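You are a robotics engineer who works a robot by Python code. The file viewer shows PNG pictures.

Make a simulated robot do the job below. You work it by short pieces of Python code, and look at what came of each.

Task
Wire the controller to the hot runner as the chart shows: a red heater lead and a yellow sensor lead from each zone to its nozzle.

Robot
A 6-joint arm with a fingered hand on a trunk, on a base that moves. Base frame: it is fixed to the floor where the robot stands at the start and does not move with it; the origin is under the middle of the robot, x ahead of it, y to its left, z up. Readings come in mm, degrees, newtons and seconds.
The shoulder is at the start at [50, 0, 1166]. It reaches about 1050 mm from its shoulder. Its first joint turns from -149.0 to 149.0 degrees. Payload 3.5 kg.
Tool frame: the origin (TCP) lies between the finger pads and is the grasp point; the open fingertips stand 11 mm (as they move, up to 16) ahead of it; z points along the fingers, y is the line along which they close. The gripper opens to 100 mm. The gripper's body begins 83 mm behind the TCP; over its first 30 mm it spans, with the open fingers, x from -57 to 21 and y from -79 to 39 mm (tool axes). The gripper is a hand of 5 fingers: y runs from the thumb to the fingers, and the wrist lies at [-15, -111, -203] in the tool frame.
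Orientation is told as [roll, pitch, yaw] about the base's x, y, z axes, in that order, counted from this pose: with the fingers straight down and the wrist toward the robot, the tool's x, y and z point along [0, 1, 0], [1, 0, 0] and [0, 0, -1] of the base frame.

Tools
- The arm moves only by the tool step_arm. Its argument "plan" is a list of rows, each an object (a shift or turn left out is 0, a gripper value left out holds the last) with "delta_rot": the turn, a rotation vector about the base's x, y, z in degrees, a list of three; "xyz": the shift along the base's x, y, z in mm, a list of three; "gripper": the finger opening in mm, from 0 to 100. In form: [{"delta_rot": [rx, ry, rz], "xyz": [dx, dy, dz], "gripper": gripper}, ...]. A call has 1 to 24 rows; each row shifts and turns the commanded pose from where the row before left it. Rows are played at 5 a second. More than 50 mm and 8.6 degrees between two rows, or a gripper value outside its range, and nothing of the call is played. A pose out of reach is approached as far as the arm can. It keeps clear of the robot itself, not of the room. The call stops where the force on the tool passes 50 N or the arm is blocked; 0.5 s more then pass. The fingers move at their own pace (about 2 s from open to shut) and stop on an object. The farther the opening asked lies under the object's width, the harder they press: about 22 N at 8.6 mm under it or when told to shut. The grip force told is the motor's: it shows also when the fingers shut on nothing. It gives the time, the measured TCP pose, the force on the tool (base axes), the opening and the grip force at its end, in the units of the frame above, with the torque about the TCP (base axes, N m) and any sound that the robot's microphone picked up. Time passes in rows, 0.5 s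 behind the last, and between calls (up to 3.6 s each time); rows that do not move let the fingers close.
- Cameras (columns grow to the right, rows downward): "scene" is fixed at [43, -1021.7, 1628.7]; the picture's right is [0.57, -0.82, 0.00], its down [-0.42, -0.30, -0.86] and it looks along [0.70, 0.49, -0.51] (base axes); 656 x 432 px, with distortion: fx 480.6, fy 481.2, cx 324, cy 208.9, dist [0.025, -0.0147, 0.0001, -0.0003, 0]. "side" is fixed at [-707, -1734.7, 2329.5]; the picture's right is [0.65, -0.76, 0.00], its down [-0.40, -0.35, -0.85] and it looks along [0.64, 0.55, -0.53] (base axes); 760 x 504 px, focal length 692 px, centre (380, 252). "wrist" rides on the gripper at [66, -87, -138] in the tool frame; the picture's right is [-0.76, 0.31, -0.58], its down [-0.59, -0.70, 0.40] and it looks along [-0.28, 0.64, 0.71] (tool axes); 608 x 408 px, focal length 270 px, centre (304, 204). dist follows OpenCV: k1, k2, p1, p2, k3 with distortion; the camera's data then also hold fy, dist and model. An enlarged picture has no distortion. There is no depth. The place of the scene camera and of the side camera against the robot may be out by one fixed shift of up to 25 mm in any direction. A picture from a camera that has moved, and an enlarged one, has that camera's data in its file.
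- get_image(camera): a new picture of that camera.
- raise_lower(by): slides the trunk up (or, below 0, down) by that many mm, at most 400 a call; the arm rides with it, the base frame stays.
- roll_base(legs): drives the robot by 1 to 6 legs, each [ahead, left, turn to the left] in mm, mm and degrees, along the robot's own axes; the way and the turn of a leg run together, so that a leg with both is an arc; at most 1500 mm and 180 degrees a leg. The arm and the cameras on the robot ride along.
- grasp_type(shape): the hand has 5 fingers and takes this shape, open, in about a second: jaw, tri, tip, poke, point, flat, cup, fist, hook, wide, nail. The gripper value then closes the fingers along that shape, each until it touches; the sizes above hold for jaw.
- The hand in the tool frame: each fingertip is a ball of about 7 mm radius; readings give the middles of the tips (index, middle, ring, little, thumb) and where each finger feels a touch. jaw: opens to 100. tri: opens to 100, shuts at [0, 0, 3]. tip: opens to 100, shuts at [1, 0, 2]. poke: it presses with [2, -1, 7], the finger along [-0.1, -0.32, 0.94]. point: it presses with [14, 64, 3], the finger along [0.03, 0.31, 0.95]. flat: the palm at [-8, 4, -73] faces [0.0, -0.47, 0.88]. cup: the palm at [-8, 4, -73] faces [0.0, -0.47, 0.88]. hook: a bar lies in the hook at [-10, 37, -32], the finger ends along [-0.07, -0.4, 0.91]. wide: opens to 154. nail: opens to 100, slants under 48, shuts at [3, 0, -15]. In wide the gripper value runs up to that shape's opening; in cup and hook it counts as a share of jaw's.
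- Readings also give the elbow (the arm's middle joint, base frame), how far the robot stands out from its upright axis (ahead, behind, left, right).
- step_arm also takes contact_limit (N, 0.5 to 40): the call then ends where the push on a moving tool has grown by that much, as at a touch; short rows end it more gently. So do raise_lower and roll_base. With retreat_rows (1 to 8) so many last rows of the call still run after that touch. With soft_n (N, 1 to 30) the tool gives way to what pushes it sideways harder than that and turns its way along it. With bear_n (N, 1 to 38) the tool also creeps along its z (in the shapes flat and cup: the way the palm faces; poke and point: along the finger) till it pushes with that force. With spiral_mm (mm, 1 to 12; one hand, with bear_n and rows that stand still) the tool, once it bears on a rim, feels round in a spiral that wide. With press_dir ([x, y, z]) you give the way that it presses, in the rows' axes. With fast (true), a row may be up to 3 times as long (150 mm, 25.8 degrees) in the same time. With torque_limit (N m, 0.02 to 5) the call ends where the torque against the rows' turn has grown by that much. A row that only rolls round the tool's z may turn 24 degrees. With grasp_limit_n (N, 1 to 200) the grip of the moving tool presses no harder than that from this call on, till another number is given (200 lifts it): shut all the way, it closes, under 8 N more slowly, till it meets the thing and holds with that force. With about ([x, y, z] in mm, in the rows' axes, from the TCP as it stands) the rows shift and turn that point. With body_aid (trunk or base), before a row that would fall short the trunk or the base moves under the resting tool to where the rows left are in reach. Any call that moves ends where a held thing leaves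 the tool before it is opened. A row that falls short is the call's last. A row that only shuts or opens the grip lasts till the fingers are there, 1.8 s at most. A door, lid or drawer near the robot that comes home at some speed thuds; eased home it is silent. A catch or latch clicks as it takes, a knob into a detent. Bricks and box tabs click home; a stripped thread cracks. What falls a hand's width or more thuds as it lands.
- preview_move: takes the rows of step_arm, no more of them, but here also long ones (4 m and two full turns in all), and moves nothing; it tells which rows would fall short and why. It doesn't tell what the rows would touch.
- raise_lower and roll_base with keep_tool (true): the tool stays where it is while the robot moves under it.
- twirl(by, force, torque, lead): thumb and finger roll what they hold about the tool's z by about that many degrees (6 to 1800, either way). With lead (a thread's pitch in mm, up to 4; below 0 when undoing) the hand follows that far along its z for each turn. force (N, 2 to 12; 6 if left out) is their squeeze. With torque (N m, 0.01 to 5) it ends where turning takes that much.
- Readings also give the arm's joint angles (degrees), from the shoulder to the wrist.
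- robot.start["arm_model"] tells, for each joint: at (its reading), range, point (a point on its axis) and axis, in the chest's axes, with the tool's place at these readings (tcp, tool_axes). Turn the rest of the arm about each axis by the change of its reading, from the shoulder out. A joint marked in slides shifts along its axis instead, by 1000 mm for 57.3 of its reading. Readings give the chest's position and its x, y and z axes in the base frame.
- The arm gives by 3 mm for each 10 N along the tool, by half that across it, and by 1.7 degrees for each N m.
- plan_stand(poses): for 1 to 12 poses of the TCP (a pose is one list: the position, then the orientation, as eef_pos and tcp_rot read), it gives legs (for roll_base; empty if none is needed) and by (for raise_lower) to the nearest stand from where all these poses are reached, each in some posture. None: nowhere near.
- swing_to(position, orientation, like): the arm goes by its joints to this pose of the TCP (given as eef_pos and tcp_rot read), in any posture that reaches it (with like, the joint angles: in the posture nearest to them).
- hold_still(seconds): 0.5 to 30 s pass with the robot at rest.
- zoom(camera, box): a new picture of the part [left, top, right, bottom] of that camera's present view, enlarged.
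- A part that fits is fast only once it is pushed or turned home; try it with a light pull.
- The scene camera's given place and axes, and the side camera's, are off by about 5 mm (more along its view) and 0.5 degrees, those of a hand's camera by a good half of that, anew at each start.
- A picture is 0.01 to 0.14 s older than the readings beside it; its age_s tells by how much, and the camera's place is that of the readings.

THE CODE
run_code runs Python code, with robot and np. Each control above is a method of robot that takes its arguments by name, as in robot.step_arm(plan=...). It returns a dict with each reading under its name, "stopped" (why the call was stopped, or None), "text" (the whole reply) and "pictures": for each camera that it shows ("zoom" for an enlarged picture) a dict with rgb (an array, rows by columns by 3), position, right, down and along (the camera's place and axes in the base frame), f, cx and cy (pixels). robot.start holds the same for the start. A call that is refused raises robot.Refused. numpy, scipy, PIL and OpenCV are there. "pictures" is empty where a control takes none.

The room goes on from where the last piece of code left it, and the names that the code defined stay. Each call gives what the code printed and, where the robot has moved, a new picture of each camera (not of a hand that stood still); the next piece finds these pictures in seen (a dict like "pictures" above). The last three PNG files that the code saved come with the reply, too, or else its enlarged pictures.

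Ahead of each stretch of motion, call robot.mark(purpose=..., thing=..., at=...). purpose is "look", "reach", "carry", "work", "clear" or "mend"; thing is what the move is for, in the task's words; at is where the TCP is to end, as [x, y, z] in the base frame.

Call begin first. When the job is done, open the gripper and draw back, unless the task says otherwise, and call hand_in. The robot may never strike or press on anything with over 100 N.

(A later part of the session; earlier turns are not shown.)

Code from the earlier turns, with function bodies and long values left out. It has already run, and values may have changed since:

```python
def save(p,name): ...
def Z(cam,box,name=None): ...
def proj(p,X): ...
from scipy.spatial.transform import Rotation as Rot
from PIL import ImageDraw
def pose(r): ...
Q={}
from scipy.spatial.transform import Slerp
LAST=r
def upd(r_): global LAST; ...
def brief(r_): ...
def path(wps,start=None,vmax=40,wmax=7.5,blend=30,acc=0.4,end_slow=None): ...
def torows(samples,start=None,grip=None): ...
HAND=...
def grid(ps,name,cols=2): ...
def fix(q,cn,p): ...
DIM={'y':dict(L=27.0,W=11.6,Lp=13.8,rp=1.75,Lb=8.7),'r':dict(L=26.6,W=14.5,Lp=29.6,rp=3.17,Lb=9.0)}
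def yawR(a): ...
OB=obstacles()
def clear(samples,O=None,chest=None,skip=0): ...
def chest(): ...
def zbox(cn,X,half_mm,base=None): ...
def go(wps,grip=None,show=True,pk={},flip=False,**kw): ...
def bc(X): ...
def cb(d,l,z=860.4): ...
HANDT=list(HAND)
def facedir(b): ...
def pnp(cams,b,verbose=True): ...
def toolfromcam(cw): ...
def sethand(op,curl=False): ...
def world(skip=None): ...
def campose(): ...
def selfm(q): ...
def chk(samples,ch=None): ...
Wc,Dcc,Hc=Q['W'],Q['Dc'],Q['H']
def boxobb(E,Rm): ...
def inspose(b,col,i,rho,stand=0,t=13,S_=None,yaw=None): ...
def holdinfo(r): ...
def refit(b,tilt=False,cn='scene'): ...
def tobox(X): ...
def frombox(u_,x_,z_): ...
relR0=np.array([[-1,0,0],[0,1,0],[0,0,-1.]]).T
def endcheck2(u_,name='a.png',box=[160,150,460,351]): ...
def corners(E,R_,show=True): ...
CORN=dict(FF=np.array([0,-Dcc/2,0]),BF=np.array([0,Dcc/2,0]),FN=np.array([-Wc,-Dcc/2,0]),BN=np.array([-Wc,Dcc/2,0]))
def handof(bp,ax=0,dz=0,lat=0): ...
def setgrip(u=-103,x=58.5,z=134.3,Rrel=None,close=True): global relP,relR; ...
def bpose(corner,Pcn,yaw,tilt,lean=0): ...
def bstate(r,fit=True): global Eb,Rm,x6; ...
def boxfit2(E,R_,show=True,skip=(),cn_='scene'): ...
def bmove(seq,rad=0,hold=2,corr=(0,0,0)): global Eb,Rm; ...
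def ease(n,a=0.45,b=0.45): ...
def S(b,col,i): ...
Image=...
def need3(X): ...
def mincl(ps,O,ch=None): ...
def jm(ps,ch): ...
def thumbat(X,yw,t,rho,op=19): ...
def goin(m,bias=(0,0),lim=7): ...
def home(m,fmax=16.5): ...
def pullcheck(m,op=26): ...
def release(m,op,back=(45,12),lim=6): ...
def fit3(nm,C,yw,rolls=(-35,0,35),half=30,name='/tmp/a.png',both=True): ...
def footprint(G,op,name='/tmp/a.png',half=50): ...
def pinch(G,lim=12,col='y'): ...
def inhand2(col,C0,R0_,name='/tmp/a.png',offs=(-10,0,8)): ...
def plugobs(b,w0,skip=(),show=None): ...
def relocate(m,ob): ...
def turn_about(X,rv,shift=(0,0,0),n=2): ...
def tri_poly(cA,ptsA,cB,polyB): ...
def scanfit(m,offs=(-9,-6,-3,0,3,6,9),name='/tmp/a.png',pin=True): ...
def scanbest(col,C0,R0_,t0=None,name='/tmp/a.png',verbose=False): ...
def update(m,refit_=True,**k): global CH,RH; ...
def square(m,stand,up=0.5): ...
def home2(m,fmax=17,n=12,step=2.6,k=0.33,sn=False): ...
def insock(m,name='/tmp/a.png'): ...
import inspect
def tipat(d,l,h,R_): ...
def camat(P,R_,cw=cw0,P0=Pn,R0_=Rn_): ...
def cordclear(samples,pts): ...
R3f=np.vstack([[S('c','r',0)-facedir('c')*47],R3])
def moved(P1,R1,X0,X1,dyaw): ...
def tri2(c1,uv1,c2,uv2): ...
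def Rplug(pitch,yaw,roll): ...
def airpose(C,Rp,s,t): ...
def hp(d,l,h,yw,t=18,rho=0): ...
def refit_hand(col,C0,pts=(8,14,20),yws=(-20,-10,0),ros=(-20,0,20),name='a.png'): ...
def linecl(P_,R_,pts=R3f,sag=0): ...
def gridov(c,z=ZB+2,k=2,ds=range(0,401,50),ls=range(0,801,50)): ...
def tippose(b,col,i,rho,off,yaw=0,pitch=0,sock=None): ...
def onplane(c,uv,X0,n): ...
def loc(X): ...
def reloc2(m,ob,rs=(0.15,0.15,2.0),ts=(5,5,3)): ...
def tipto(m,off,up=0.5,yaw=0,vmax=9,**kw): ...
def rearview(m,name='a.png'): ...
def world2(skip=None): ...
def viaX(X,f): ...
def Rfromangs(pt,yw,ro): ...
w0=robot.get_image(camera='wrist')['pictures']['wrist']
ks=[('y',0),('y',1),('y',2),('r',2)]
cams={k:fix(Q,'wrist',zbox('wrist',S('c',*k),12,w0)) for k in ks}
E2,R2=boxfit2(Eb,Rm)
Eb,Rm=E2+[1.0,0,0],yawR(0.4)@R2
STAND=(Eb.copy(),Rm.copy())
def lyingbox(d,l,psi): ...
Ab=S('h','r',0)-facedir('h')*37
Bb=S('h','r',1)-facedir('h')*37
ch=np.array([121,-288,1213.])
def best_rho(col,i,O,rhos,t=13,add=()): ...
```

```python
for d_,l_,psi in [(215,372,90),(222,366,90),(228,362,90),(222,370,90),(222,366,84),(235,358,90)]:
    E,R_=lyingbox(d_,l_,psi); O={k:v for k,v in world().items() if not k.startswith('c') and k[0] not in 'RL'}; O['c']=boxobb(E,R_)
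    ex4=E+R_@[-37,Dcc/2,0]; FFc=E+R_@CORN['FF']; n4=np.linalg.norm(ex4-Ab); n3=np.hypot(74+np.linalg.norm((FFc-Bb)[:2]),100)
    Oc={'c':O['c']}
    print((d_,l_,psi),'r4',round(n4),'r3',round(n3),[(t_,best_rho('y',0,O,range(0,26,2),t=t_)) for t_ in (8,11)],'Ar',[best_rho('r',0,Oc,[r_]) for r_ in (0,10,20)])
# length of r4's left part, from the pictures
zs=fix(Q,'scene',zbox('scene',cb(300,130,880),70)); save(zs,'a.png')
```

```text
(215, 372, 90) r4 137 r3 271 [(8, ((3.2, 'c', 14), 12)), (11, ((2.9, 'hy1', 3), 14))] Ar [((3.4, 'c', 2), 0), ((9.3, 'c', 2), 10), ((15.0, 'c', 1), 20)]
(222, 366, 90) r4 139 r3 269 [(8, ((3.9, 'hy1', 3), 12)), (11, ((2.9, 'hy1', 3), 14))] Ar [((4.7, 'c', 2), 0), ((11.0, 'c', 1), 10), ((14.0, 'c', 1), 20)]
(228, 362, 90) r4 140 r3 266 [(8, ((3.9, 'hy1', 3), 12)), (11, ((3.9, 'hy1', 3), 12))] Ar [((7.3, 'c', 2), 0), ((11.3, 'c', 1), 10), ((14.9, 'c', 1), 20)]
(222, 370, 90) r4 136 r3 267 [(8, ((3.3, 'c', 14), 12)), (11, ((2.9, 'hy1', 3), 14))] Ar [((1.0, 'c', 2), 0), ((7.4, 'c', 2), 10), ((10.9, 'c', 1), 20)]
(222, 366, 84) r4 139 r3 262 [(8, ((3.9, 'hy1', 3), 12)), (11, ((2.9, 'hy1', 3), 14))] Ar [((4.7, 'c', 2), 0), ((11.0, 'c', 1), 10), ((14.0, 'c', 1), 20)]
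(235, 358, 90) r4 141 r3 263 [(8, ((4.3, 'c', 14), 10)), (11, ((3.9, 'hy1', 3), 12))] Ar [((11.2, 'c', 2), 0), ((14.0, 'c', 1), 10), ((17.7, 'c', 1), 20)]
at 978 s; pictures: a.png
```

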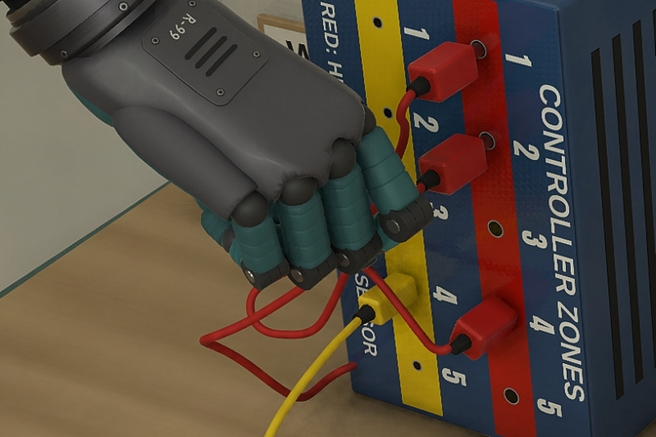

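```python
relP=Rm.T@(frombox(-103,58.5,134.3)-Eb); relR=relR0.copy()
def yw_(psi): return 8.65-psi
def walkplan(FF0,psi0,psis,tilt=45,lean=2.6):
    seq=[]; piv='FF'; P_=np.array(FF0); ps=psi0
    for p1 in psis:
        for p in np.linspace(ps,p1,7): seq.append(bpose(piv,P_,yw_(p),tilt,lean if piv=='FF' else -lean))
        E,R_=bpose(piv,P_,yw_(p1),tilt,0); piv='BF' if piv=='FF' else 'FF'; P_=E+R_@CORN[piv]; ps=p1
    return seq
FF0=Eb+Rm@CORN['FF']; psi0=8.65-(np.degrees(np.arctan2(Rm[1,1],Rm[0,1]))-90); print(psi0)
seq=[bpose('FF',FF0,yw_(psi0),t) for t in (90,75,60,45)]+walkplan(FF0,psi0,[143.6,102.4,143.6,78])
BFe=seq[-1][0]+seq[-1][1]@CORN['BF']; print(bc(BFe))
seq+=[bpose('BF',BFe,yw_(78),t) for t in (35,25,12,0)]
hs=[handof(b) for b in seq]; Pre=(frombox(-103-75,58.5,146),Rm@relR0); hs=[Pre]+hs
res=[]
for cx in range(-100,261,40):
    print(cx,[(cy,jm(hs,(cx,cy,1213))) for cy in range(-520,161,80)])
```

```text
91.5695740543161
[219.3 373.2]
-100 [(-520, -25), (-440, -21), (-360, -23), (-280, -26), (-200, -31), (-120, -38), (-40, -47), (40, -58), (120, -69)]
-60 [(-520, -15), (-440, -10), (-360, -11), (-280, -15), (-200, -20), (-120, -28), (-40, -37), (40, -48), (120, -60)]
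-20 [(-520, -4), (-440, 0), (-360, 0), (-280, -4), (-200, -10), (-120, -17), (-40, -27), (40, -38), (120, -51)]
20 [(-520, 6), (-440, 12), (-360, 10), (-280, 6), (-200, 0), (-120, -7), (-40, -17), (40, -28), (120, -41)]
60 [(-520, 16), (-440, 23), (-360, 21), (-280, 17), (-200, 11), (-120, 2), (-40, -7), (40, -19), (120, -33)]
100 [(-520, 26), (-440, 30), (-360, 23), (-280, 14), (-200, 9), (-120, 7), (-40, 2), (40, -10), (120, -24)]
140 [(-520, 25), (-440, 19), (-360, 12), (-280, 4), (-200, -1), (-120, -3), (-40, -1), (40, -1), (120, -15)]
180 [(-520, 15), (-440, 8), (-360, 1), (-280, -6), (-200, -12), (-120, -15), (-40, -12), (40, -6), (120, -7)]
220 [(-520, 4), (-440, -2), (-360, -9), (-280, -17), (-200, -24), (-120, -26), (-40, -24), (40, -17), (120, -6)]
260 [(-520, -5), (-440, -13), (-360, -19), (-280, -27), (-200, -35), (-120, -37), (-40, -35), (40, -27), (120, -16)]
at 978 s; pictures: none, as the robot has not moved
```

```python
P1,R1=pose(LAST)
print([jm([(P1,R1)],(72+6*f,132-512*f,1213)) for f in np.linspace(0,1,9)])
HANDN=list(HAND)
def widemodel(op):
    h=op/2+7; Hn=list(HANDN)
    Hn[0]=((0,-h,-4),(0,-h-6,-45),9); Hn[1]=((0,-h-6,-45),(0,-60,-75),11); Hn[2]=((0,-60,-75),(0,-35,-100),15)
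    for i,x0,z0,dy in ((3,6,-8,0),(5,-11,-4,0),(7,-28,-8,0),(9,-43,-28,-6)):
        Hn[i]=((x0,h+dy,z0),(x0,h-4+dy,z0-42),8.5); Hn[i+1]=((x0,h-4+dy,z0-42),(x0,24,-82),9.5)
    return Hn
HAND[:]=widemodel(140)
Pre=(frombox(-103-85,58.5,146),Rm@relR0); Pg=(frombox(-103,58.5,140),Rm@relR0)
Rm_=Slerp([0,1],Rot.from_matrix([R1,Pre[1]])); print(np.degrees(Rot.from_matrix(Pre[1]@R1.T).magnitude()))
W=[(P1+[-15,-30,70],Rm_(0.2).as_matrix()),(P1+[30,-70,160],Rm_(0.65).as_matrix()),(Pre[0]+[-40,-20,20],Rm_(0.95).as_matrix()),Pre]
sm=path(W,vmax=42,wmax=8,blend=35); chn=(78,-380,1213)
print(len(sm),chk(sm,chn),clear(sm,world2(),chest=chn),clear(path([Pg],start=Pre),world2(),chest=chn))
```

```text
[32, 25, 20, 16, 15, 15, 18, 23, 26]
109.61873906687644
16 [(4, 3, np.float64(-0.2)), (5, 3, np.float64(-0.6)), (6, 3, np.float64(-0.7)), (7, 3, np.float64(-0.5))] {'c': (35.8, 15, 9)} {'c': (9.5, 3, 0), 'h': (25.2, 3, 10), 'nozzles': (-0.4, 3, 7), 'cr0': (27.7, 3, 0), 'cr0b': (36.2, 3, 0)}
at 978 s; pictures: none, as the robot has not moved
```

```python
robot.mark(purpose='reach',thing='controller',at=[float(x) for x in frombox(-103,58.5,134.3)])
r=upd(robot.roll_base(legs=[[0,-515,0]],keep_tool=True)); brief(r); print(chest())
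P1,R1=pose(LAST); Rm_=Slerp([0,1],Rot.from_matrix([R1,Pre[1]]))
W=[(P1+[0,-20,70],Rm_(0.2).as_matrix()),(P1+[55,-55,160],Rm_(0.65).as_matrix()),(Pre[0]+[-35,-15,20],Rm_(0.95).as_matrix()),Pre]
sm=path(W,vmax=42,wmax=8,blend=35); HAND[:]=widemodel(154); print(len(sm),chk(sm),clear(sm,world2()),cordclear(sm,R3f))
```

```text
stopped: None | t: 988.5 | eef_pos: [738.3, -208.1, 1016.3] | tcp_rot: [12.8, 1.8, -78.9] | force: [0.3, 0.2, 0.6] | moment: [0.05, -0.01, 0.02] | grip_width: 25.5 | grasp_force: 0.0 | fingertips: [[2.2, 20.4, -13.6], [-8.1, -12.0, -32.5], [-22.5, -17.7, -40.6], [-33.2, -16.4, -47.7], [1.7, -19.3, -15.0]] | joint angles: [-25.4, 90.1, 0.0, 6.8, -37.0, -88.8, 109.6]
(array([  70.8, -376.9, 1213.8]), np.float64(0.38387597874218166))
16 [] {'c': (39.4, 15, 9)} (59.6, 0, 0)
at 988 s; pictures: scene, wrist, side
```

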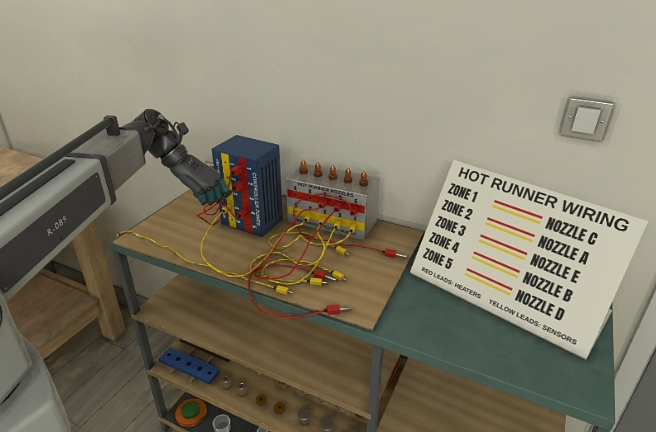

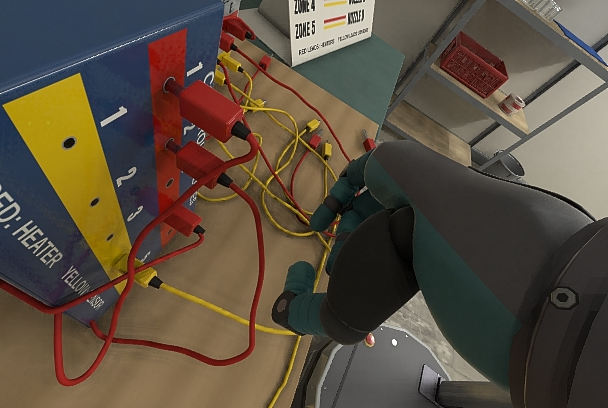

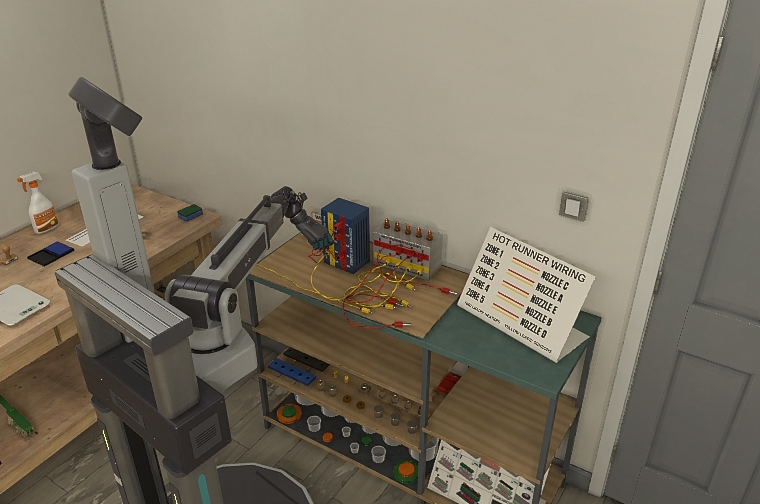

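```python
r=go(W,grip=60,pk=dict(vmax=42,wmax=8,blend=35))
r=upd(robot.grasp_type(shape='wide')); brief(r)
w0=robot.get_image(camera='wrist')['pictures']['wrist']; cw=fix(Q,'wrist',w0)
im=Image.fromarray(np.asarray(w0['rgb'])).resize((1216,816),Image.LANCZOS); dr=ImageDraw.Draw(im)
def drawbox(c,im,E,R_,k=1,color=(0,255,0)):
    dr=ImageDraw.Draw(im); V=[E+R_@np.array([u,x,z]) for u in (-Wc,0) for x in(-Dcc/2,Dcc/2) for z in (0,Hc)]
    for i in range(8):
        for j in range(i):
            if bin(i^j).count('1')==1:
                pts=[V[i]*(1-t)+V[j]*t for t in np.linspace(0,1,12)]; pts=[tuple(proj(c,X)*k) for X in pts if (X-c['position'])@c['along']>15]
                if len(pts)>1: dr.line(pts,fill=color)
drawbox(cw,im,Eb,Rm,2); im.save('a.png')
```

```text
stopped: None | t: 992.2 | eef_pos: [911.6, -249.5, 1166.5] | tcp_rot: [90.0, 0.1, 7.1] | force: [-0.4, -0.6, -0.1] | moment: [0.02, 0.02, -0.04] | grip_width: 60.4 | grasp_force: 0.1 | fingertips: [[0.1, 37.2, -5.0], [-8.1, -12.0, -32.5], [-22.5, -17.7, -40.6], [-33.2, -16.4, -47.7], [-0.1, -37.8, -5.3]] | joint angles: [7.5, 85.0, 0.0, 13.3, 92.1, -67.3, -5.4] | joints allow a turn about the tool's z of: [90.0, -50.0]
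stopped: None | t: 993.1 | eef_pos: [911.6, -249.4, 1166.6] | tcp_rot: [90.0, 0.0, 7.1] | force: [0.3, 0.5, 0.1] | moment: [0.02, 0.01, 0.0] | grip_width: 151.9 | grasp_force: 0.0 | fingertips: [[6.3, 81.1, -18.9], [-12.2, 79.4, -12.5], [-28.3, 77.8, -14.4], [-48.2, 67.5, -31.9], [-0.1, -84.5, -12.9]] | joint angles: [7.5, 85.0, 0.0, 13.3, 92.1, -67.3, -5.4]
at 993 s; pictures: scene, wrist, side, a.png
```

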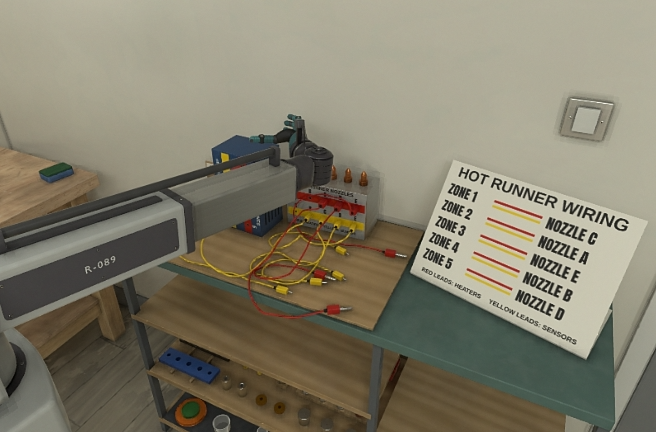

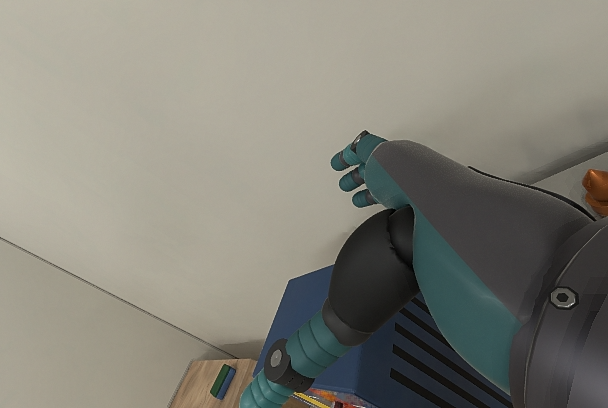

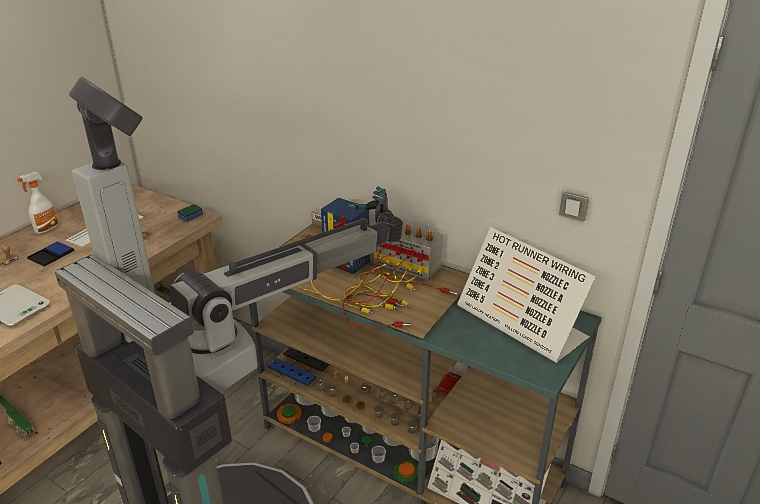

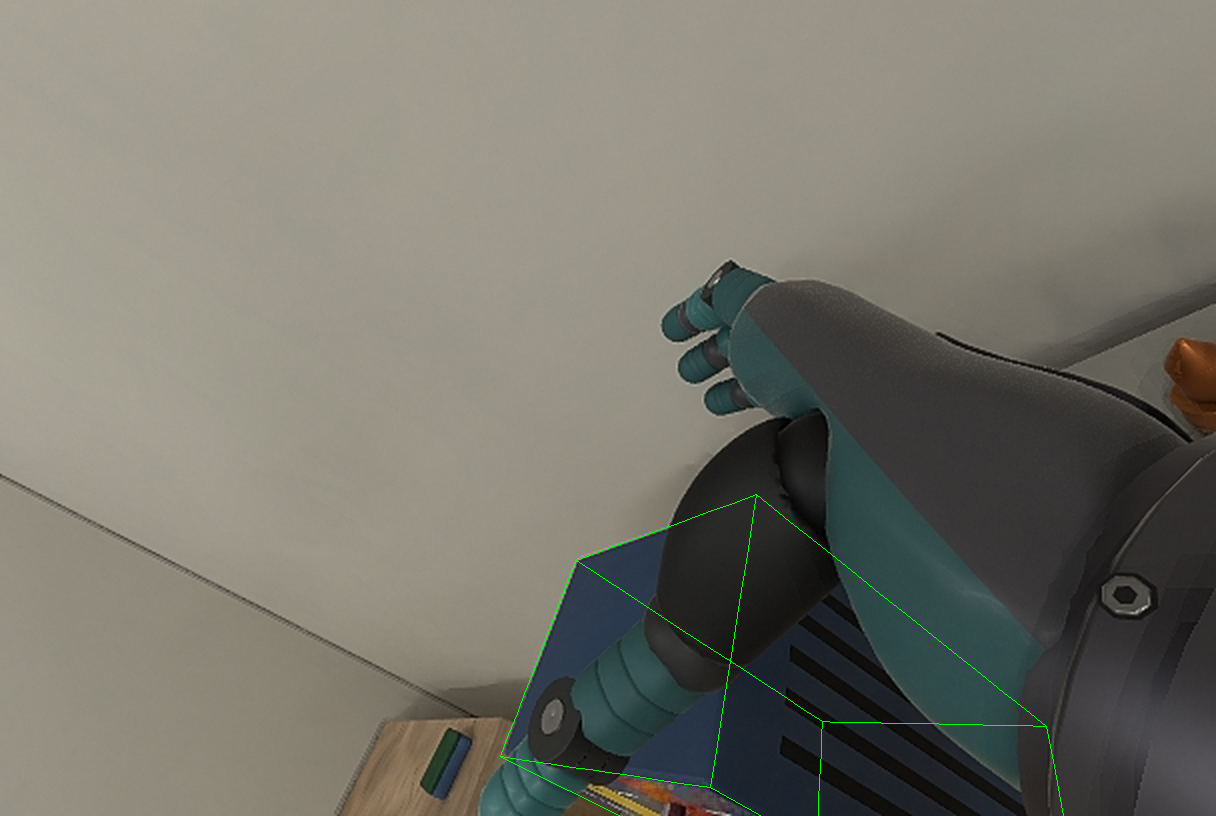

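```python
Pc,Rc,Pn,Rn=campose(); sm=path([(frombox(-103-30,58.5,141),Rm@relR0),(frombox(-103,58.5,135.5),Rm@relR0)],start=(Pc,Rc),vmax=22,blend=12,end_slow=0.25)
rows=torows(sm,start=(Pc,Rc))
for i,row in enumerate(rows): row['gripper']=132 if i<len(rows)-2 else 122
r=upd(robot.step_arm(plan=rows,grasp_limit_n=200)); brief(r)
Pc,Rc,Pn,Rn=campose(); print(tobox(Pc))
save(Z('wrist',[150,100,450,408]),'a.png')
```

```text
stopped: None | t: 995.6 | eef_pos: [912.6, -236.9, 1083.5] | tcp_rot: [90.0, 0.0, 7.1] | force: [-0.2, 0.2, -0.5] | moment: [0.01, 0.0, 0.01] | grip_width: 123.0 | grasp_force: 0.0 | fingertips: [[6.7, 67.0, -6.9], [-11.2, 68.5, -3.4], [-27.0, 67.9, -6.1], [-42.9, 65.0, -29.8], [0.1, -68.8, -3.7]] | joint angles: [6.6, 78.4, 0.0, 14.0, 95.0, -66.8, -12.6] | joints allow a turn about the tool's z of: [90.0, -50.0]
[-105.4   60.5  135.5]
at 996 s; pictures: scene, wrist, side, a.png
```

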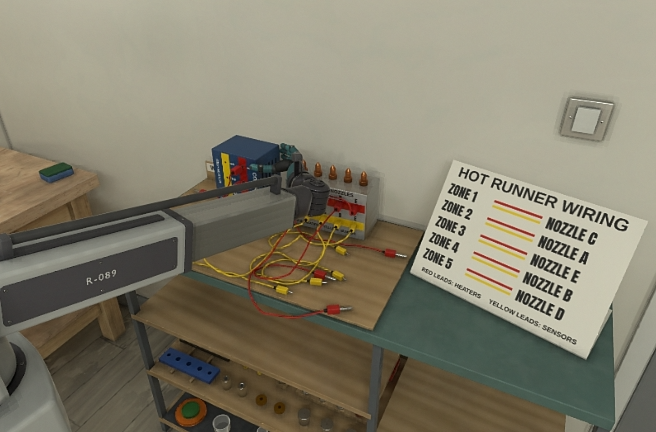

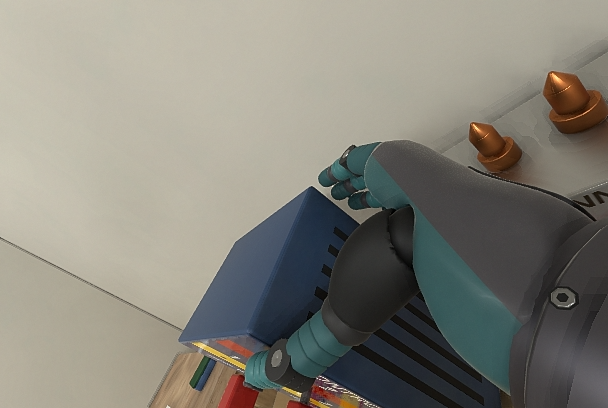

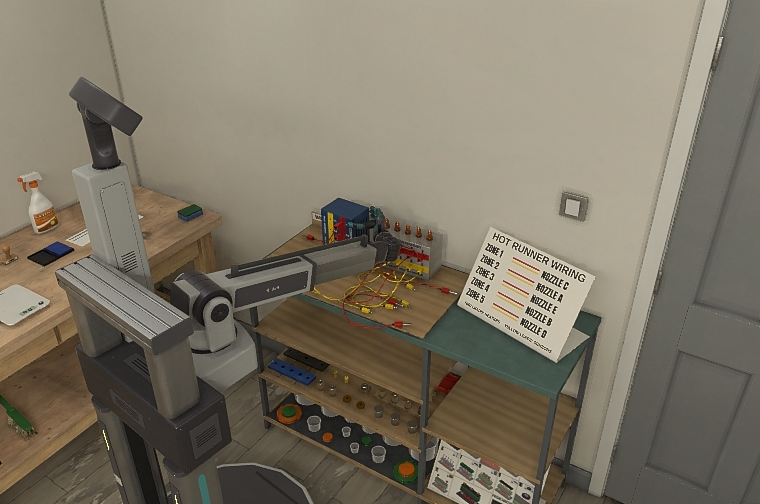

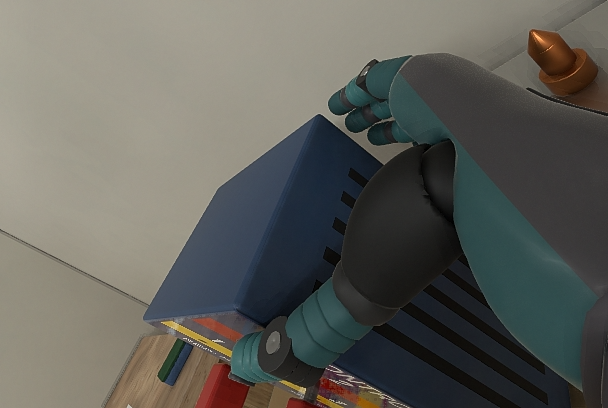

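```python
robot.mark(purpose='carry',thing='controller (walk it forward and lay it down)',at=[float(x) for x in hs[-1][0]])
setgrip(u=-103,x=58.5,z=134.3)
brief(LAST); F0=bstate(LAST)
save(Z('wrist',[150,100,450,408]),'a.png')
```

```text
hand in box [-101.6   58.5  134. ]
[910.1, -239.3, 1080.5] [90.5, -0.1, 7.4] F [-3.4, -3.8, -0.5] M [0.05, -0.14, 0.34] 21.9 [[5.7, 52.6, -7.6], [-11.5, 52.9, 0.0], [-28.0, 53.0, -7.5], None, [0.6, -56.8, -1.5]] None None
hand in box [-102.5   56.7  137.9]
stopped: None | t: 997.6 | eef_pos: [910.1, -239.3, 1080.5] | tcp_rot: [90.5, -0.1, 7.4] | force: [-3.4, -3.8, -0.5] | mean force: [-0.13, -1.97, 0.0] | moment: [0.05, -0.14, 0.34] | grip_width: 102.9 | grasp_force: 21.9 | fingertips: [[6.7, 59.8, -2.0], [-11.5, 58.7, 3.3], [-28.4, 60.1, -1.2], [-42.7, 51.1, -18.8], [-0.6, -61.2, 2.6]] | touch: [[5.7, 52.6, -7.6], [-11.5, 52.9, 0.0], [-28.0, 53.0, -7.5], None, [0.6, -56.8, -1.5]] | joint angles: [6.7, 78.0, 0.0, 14.0, 95.5, -67.4, -13.0] | joints allow a turn about the tool's z of: [90.0, -50.0]
F radial(+ = pressing),tang,back [ 1.   1.6 -0.4] M(rad,tan,y) [ 0.4 -0.1  0. ] grip 21.9 [[5.7, 52.6, -7.6], [-11.5, 52.9, 0.0], [-28.0, 53.0, -7.5], None, [0.6, -56.8, -1.5]] None None
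at 998 s; pictures: scene, wrist, side, a.png
```

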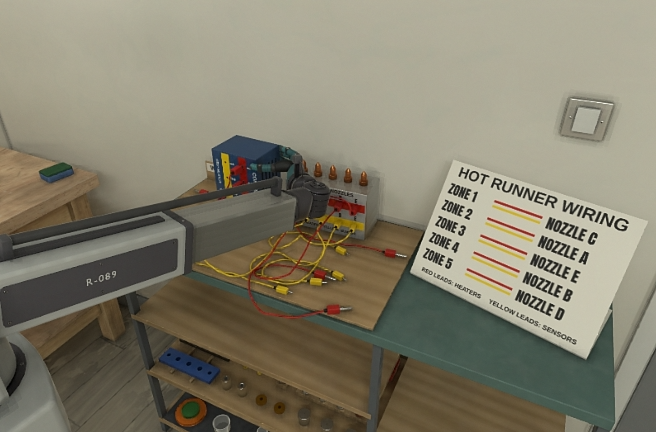

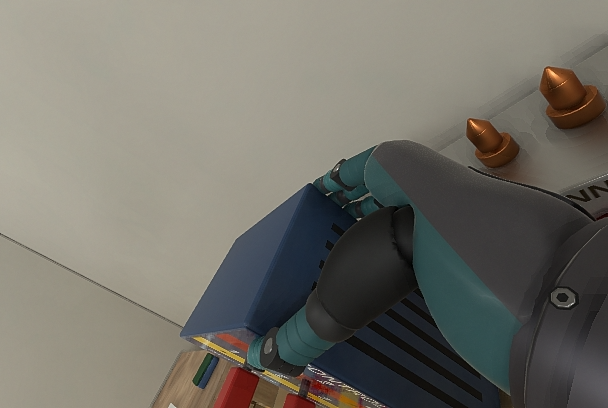

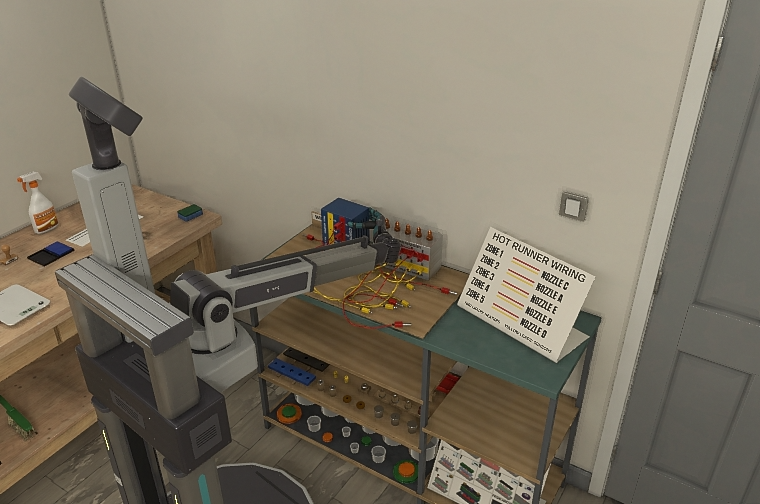

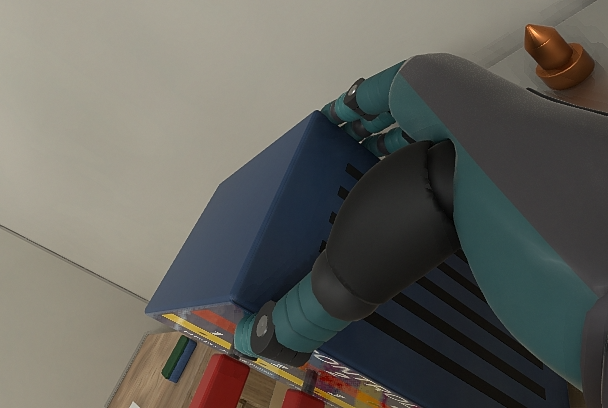

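```python
FF0=Eb+Rm@CORN['FF']; YW=yw_(psi0); TILT=90
def tiltto(t1,rad=0,step=2.2,corner='FF',hold=2,a=0.45,b=0.45,corr=(0,0,0)):
    global TILT
    Pp=Eb+Rm@CORN[corner]; n=max(2,int(np.ceil(abs(t1-TILT)/step))+1)
    seq=[bpose(corner,Pp,YW,TILT+(t1-TILT)*f) for f in ease(n,a,b)]
    r=bmove(seq,rad=rad,hold=hold,corr=corr); TILT=t1; return r
r=tiltto(70,rad=1.5); F=bstate(r)
def boxcheck(name='a.png',box=[150,100,450,408]):
    cw=fix(Q,'wrist',Z('wrist',box)); im=Image.fromarray(np.asarray(cw['rgb'])); Pc,Rc=toolfromcam(cw)
    R_=Rc@relR.T; E=Pc-R_@relP; drawbox(cw,im,E,R_)
    cs=fix(Q,'scene',zbox('scene',Eb+Rm@[-70,-30,50],170)); im2=Image.fromarray(np.asarray(cs['rgb'])); drawbox(cs,im2,Eb,Rm)
    print('box by hand - model: pivot edge',(E-Eb).round(1),'hand',(Rm.T@(Pc-handof((Eb,Rm))[0])).round(1)); grid([np.array(im),np.array(im2)],name)
boxcheck()
```

```text
F radial(+ = pressing),tang,back [-0.7  4.4 -2.7] M(rad,tan,y) [ 0.2 -0.2  0. ] grip 22.2 [[5.9, 52.4, -8.0], [-10.8, 53.4, 0.8], [-28.1, 52.4, -6.6], None, [-0.2, -57.0, -3.0]] None None
box by hand - model: pivot edge [ 1.   2.  -0.1] hand [-1.   1.  -2.5]
at 1001 s; pictures: scene, wrist, side, a.png
```

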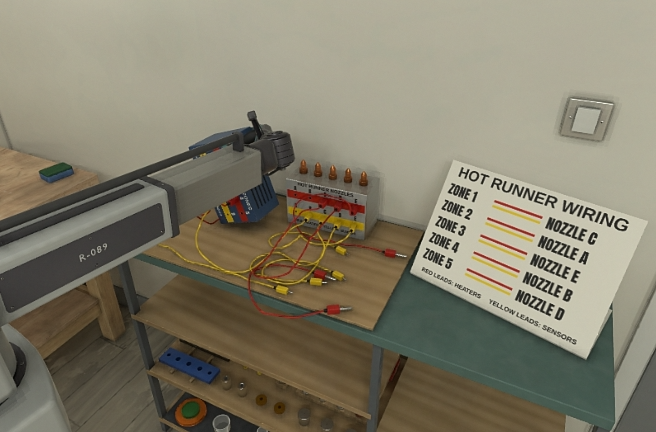

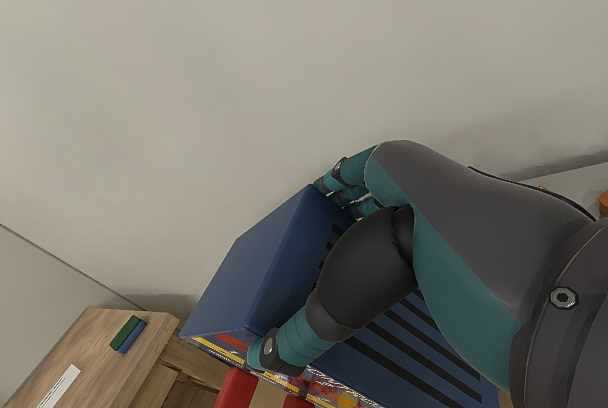

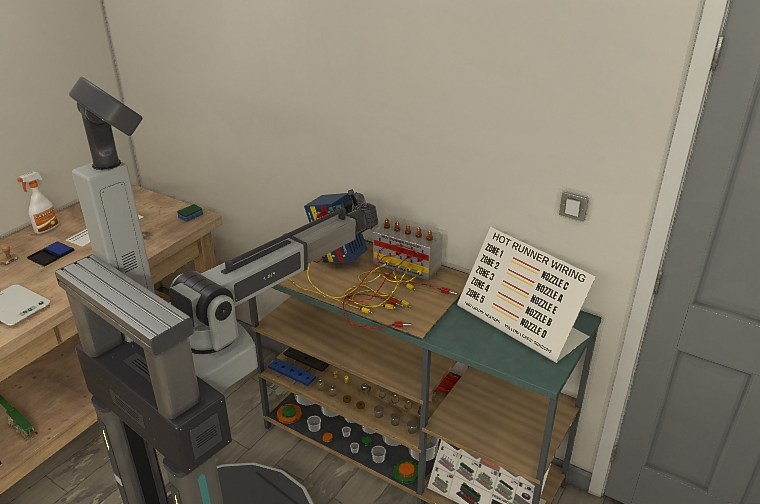

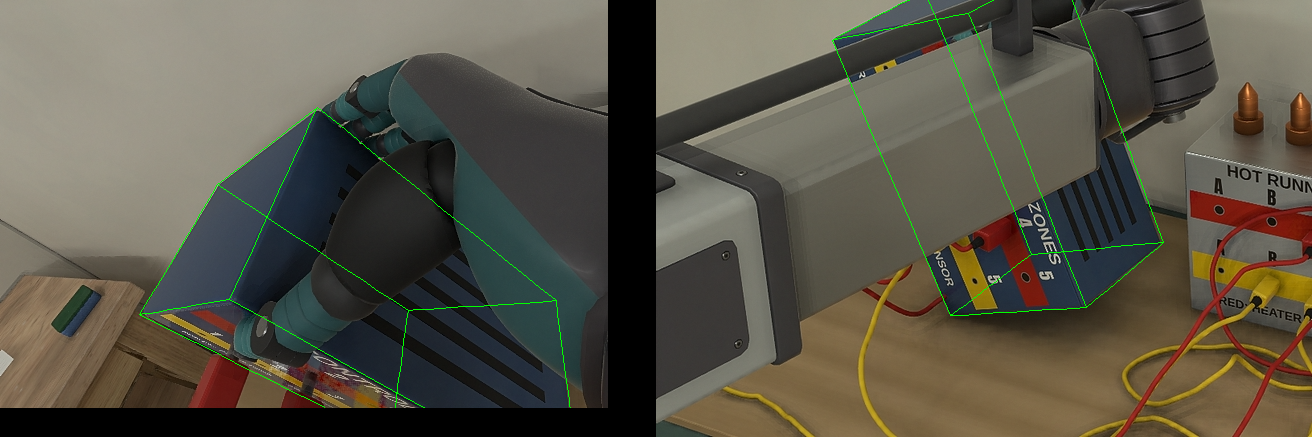

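```python
r=tiltto(46,rad=1.8,corr=(0,-0.8,0)); F=bstate(r); boxcheck()
```

```text
F radial(+ = pressing),tang,back [-4.8 -5.4  5. ] M(rad,tan,y) [ 0.  -0.1  0.1] grip 21.7 [[6.6, 53.1, -6.5], [-10.6, 52.8, 1.0], [-28.0, 53.0, -6.8], None, [-1.9, -57.2, -1.7]] None None
box by hand - model: pivot edge [-1.   5.8  0.4] hand [-4.6  0.7 -4.3]
at 1004 s; pictures: scene, wrist, side, a.png
```

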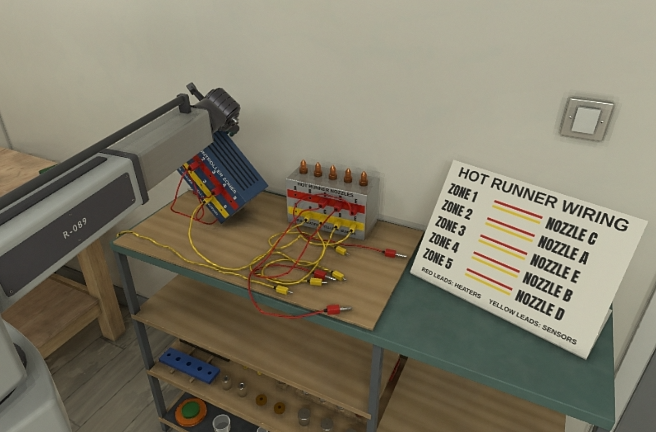

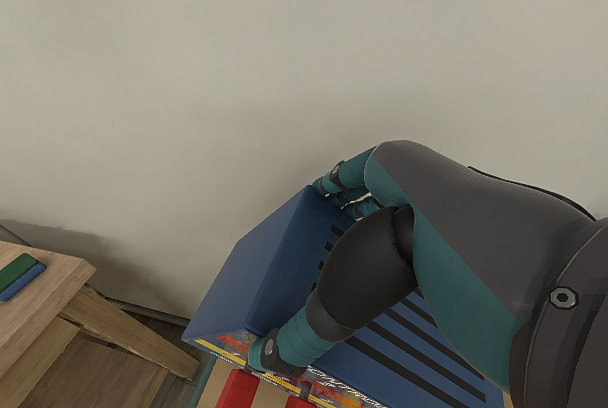

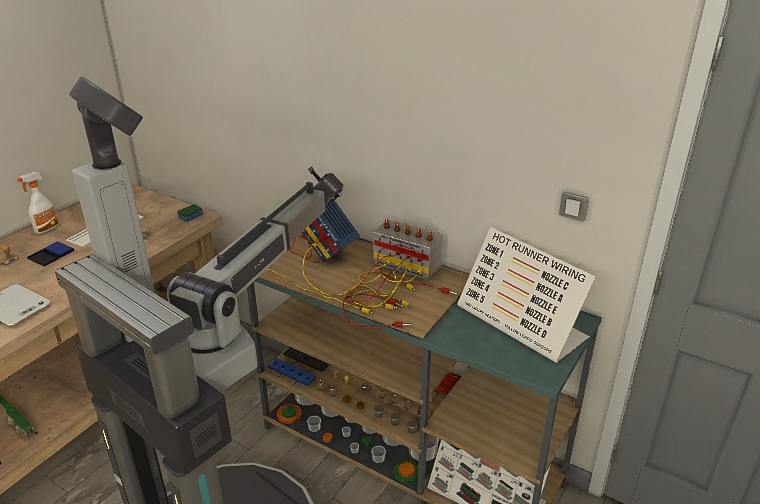

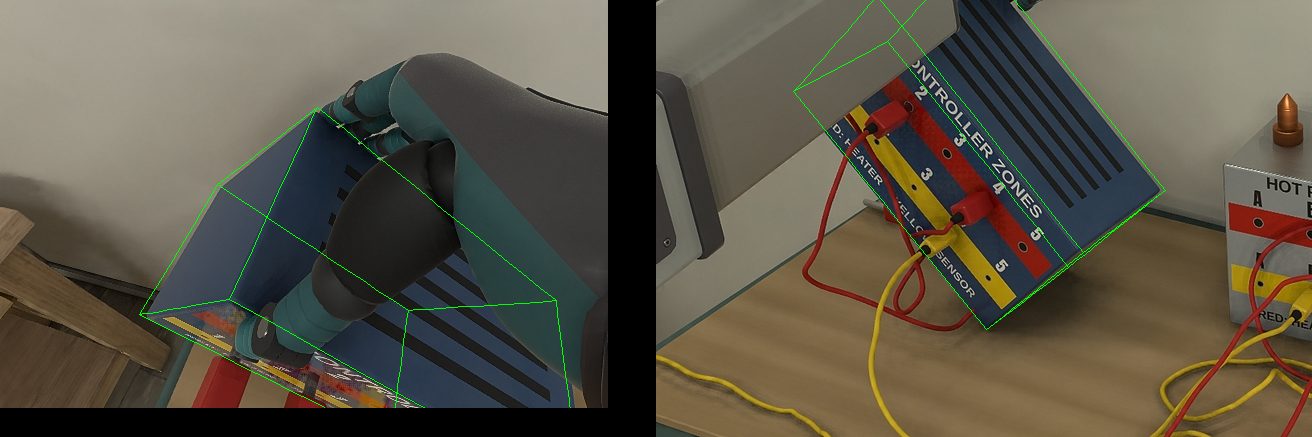

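```python
E2,R2=boxfit2(Eb,Rm,skip=[('y',0)]); corners(Eb,Rm)
Pc,Rc,Pn,Rn=campose(); print('rel now',R2.T@(Pc-E2),'was',relP,np.degrees(Rot.from_matrix((R2.T@Rc)@relR.T).as_rotvec()))
```

```text
fit [-1.5 -0.3 -0.3 -1.3 -0.1 -0.8] n 5 err 0.7 yaw,tilt [-83.7  44.7] lean -0.0
{'FF': ([195.0, 221.0], np.float64(-0.1)), 'BF': ([304.0, 225.0], np.float64(-0.1)), 'FN': ([202.0, 51.0], np.float64(167.5)), 'BN': ([311.0, 56.0], np.float64(167.5))}
{'FF': ([196.0, 221.0], np.float64(0.2)), 'BF': ([305.0, 224.0], np.float64(0.2)), 'FN': ([201.0, 56.0], np.float64(171.5)), 'BN': ([310.0, 59.0], np.float64(171.5))}
rel now [-223.6    3.6  138.6] was [-221.6    2.2  137.9] [-0.2  1.2  0. ]
at 1004 s; pictures: 2415_zoom.png
```

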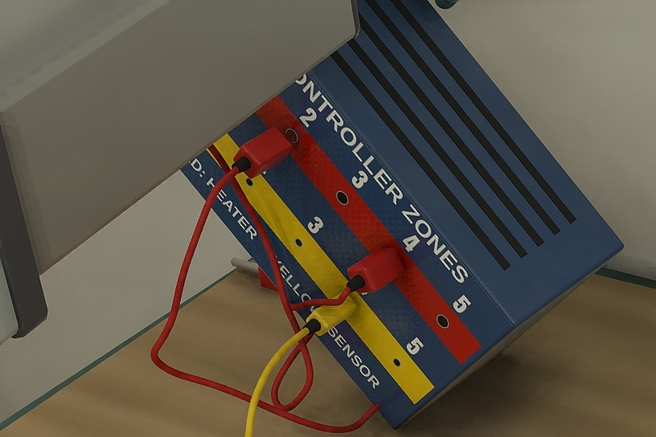

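```python
def rebase(E,R_):
    global Eb,Rm,relP,relR,YW,TILT
    YW=np.degrees(np.arctan2(R_[1,1],R_[0,1]))-90; TILT=np.degrees(np.arctan2(-R_[2,0],R_[2,2])); Eb,Rm=E,R_
    Pc,Rc,Pn,Rn=campose(); relP=Rm.T@(Pc-Eb); relR=Rm.T@Rc; print('psi',round(8.65-YW,1),'tilt',round(TILT,1),'rel',relP.round(1))
rebase(E2,R2); LEAN=0.0
def walkstep(corner,psi1,lean=2.6,rad=0,tilt1=None,step=3.0,hold=1,unlean=False):
    """lean onto 'corner' (through upright, if on the other one) and swing to heading psi1"""
    global YW,TILT,LEAN
    sg=1 if corner=='FF' else -1; other='BF' if corner=='FF' else 'FF'; seq=[]; t1=TILT if tilt1 is None else tilt1
    if LEAN*sg<0:
        Po=Eb+Rm@CORN[other]; seq+=[bpose(other,Po,YW,TILT,LEAN*0.45),bpose(other,Po,YW,TILT,0)]; E,R_=seq[-1]; l0=0
    else: E,R_=Eb,Rm; l0=LEAN
    Pp=E+R_@CORN[corner]; y1=yw_(psi1)
    if abs(l0)<lean-0.3: seq+=[bpose(corner,Pp,YW,TILT,sg*lean*f) for f in (0.55,1.0)]
    n=int(np.ceil(abs(y1-YW)/step))+1
    seq+=[bpose(corner,Pp,YW+(y1-YW)*f,TILT+(t1-TILT)*f,sg*lean) for f in ease(n)]
    if unlean: seq+=[bpose(corner,Pp,y1,t1,sg*lean*f) for f in (0.5,0)]
    first=True
    while seq:
        k=len(seq) if len(seq)+hold<=24 else len(seq)//2; r=bmove(seq[:k],rad=rad if first else 0,hold=hold if k==len(seq) else 0); seq=seq[k:]; first=False
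    YW,TILT,LEAN=y1,t1,(0 if unlean else sg*lean); return r
r=walkstep('FF',143.6,rad=-1.0); F=bstate(r); boxcheck()
```

```text
psi 92.3 tilt 44.7 rel [-223.6    3.6  138.6]
Traceback (most recent call last):
  File "code496", line 22, in <module>
    r=walkstep('FF',143.6,rad=-1.0); F=bstate(r); boxcheck()
  File "code496", line 20, in walkstep
    k=len(seq) if len(seq)+hold<=24 else len(seq)//2; r=bmove(seq[:k],rad=rad if first else 0,hold=hold if k==len(seq) else 0); seq=seq[k:]; first=False
                                                        ~~~~~^^^^^^^^^^^^^^^^^^^^^^^^^^^^^^^^^^^^^^^^^^^^^^^^^^^^^^^^^^^^^^^^^
  File "code197", line 42, in bmove
    assert not r['stopped'],r['stopped']
           ^^^^^^^^^^^^^^^^
AssertionError: stopped in row 22: the held thing left the tool; the commanded pose is now the measured one
at 1009 s; pictures: scene, wrist, side
```

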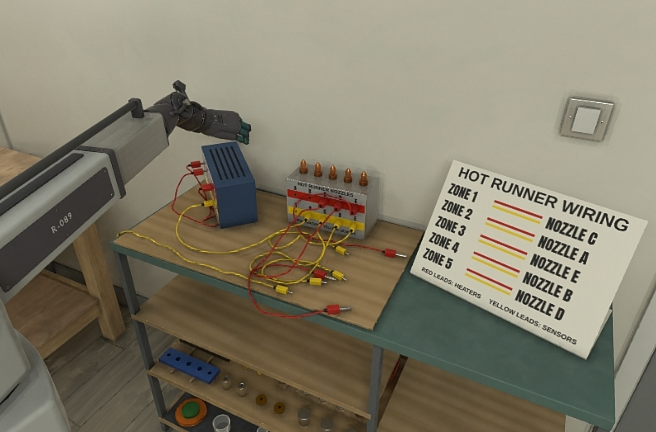

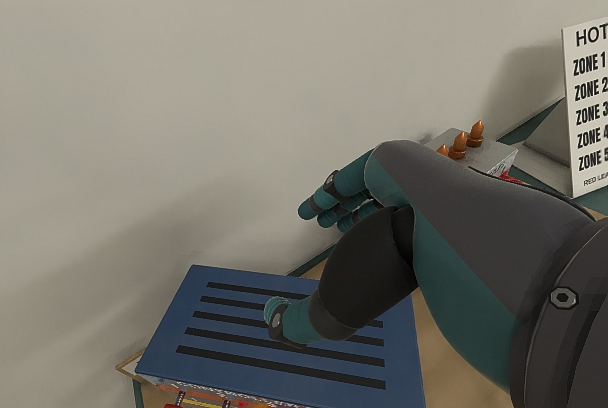

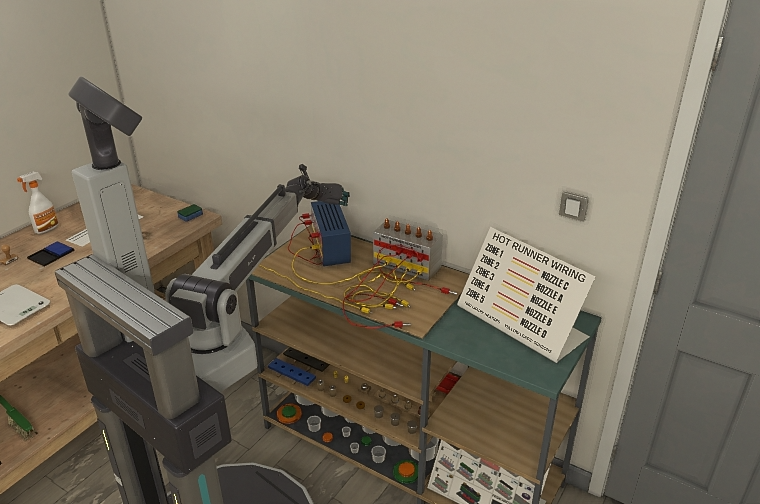

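```python
brief(LAST)
r=upd(robot.hold_still(seconds=1.0)); brief(r)
z1=zbox('scene',cb(260,200,900),220); save(z1,'s.png')
z2=zbox('side',cb(260,200,900),220); save(z2,'d.png')
```

```text
stopped: stopped in row 22: the held thing left the tool; the commanded pose is now the measured one | t: 1009.0 | eef_pos: [910.5, -100.9, 1120.1] | tcp_rot: [46.2, -2.5, -43.1] | force: [-0.7, 0.5, -1.2] | moment: [-0.04, 0.03, 0.04] | grip_width: 65.1 | grasp_force: 11.5 | fingertips: [[6.2, 36.6, 4.1], [-11.7, 42.1, 3.9], [-28.1, 48.2, 1.1], [-43.4, 46.1, -16.8], [0.1, -38.4, 2.4]] | joint angles: [-21.5, 92.7, 0.0, 9.4, -29.8, -40.3, 93.9] | joints allow a turn about the tool's z of: [120.0, -30.0] | stopped in row 22: the held thing left the tool; the commanded pose is now the measured one
stopped: None | t: 1010.3 | eef_pos: [910.5, -100.6, 1120.0] | tcp_rot: [46.2, -2.5, -43.1] | force: [0.1, 0.0, 0.1] | mean force: [-0.08, 0.08, -0.2] | moment: [0.01, 0.01, 0.02] | grip_width: 60.5 | grasp_force: 0.1 | fingertips: [[6.2, 36.6, 4.1], [-10.9, 36.1, 3.7], [-27.3, 38.2, 0.5], [-42.4, 38.7, -13.6], [0.1, -38.4, 2.4]] | joint angles: [-21.6, 92.7, 0.0, 9.4, -29.8, -40.3, 93.8]
at 1010 s; pictures: scene, wrist, side, s.png, d.png
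```

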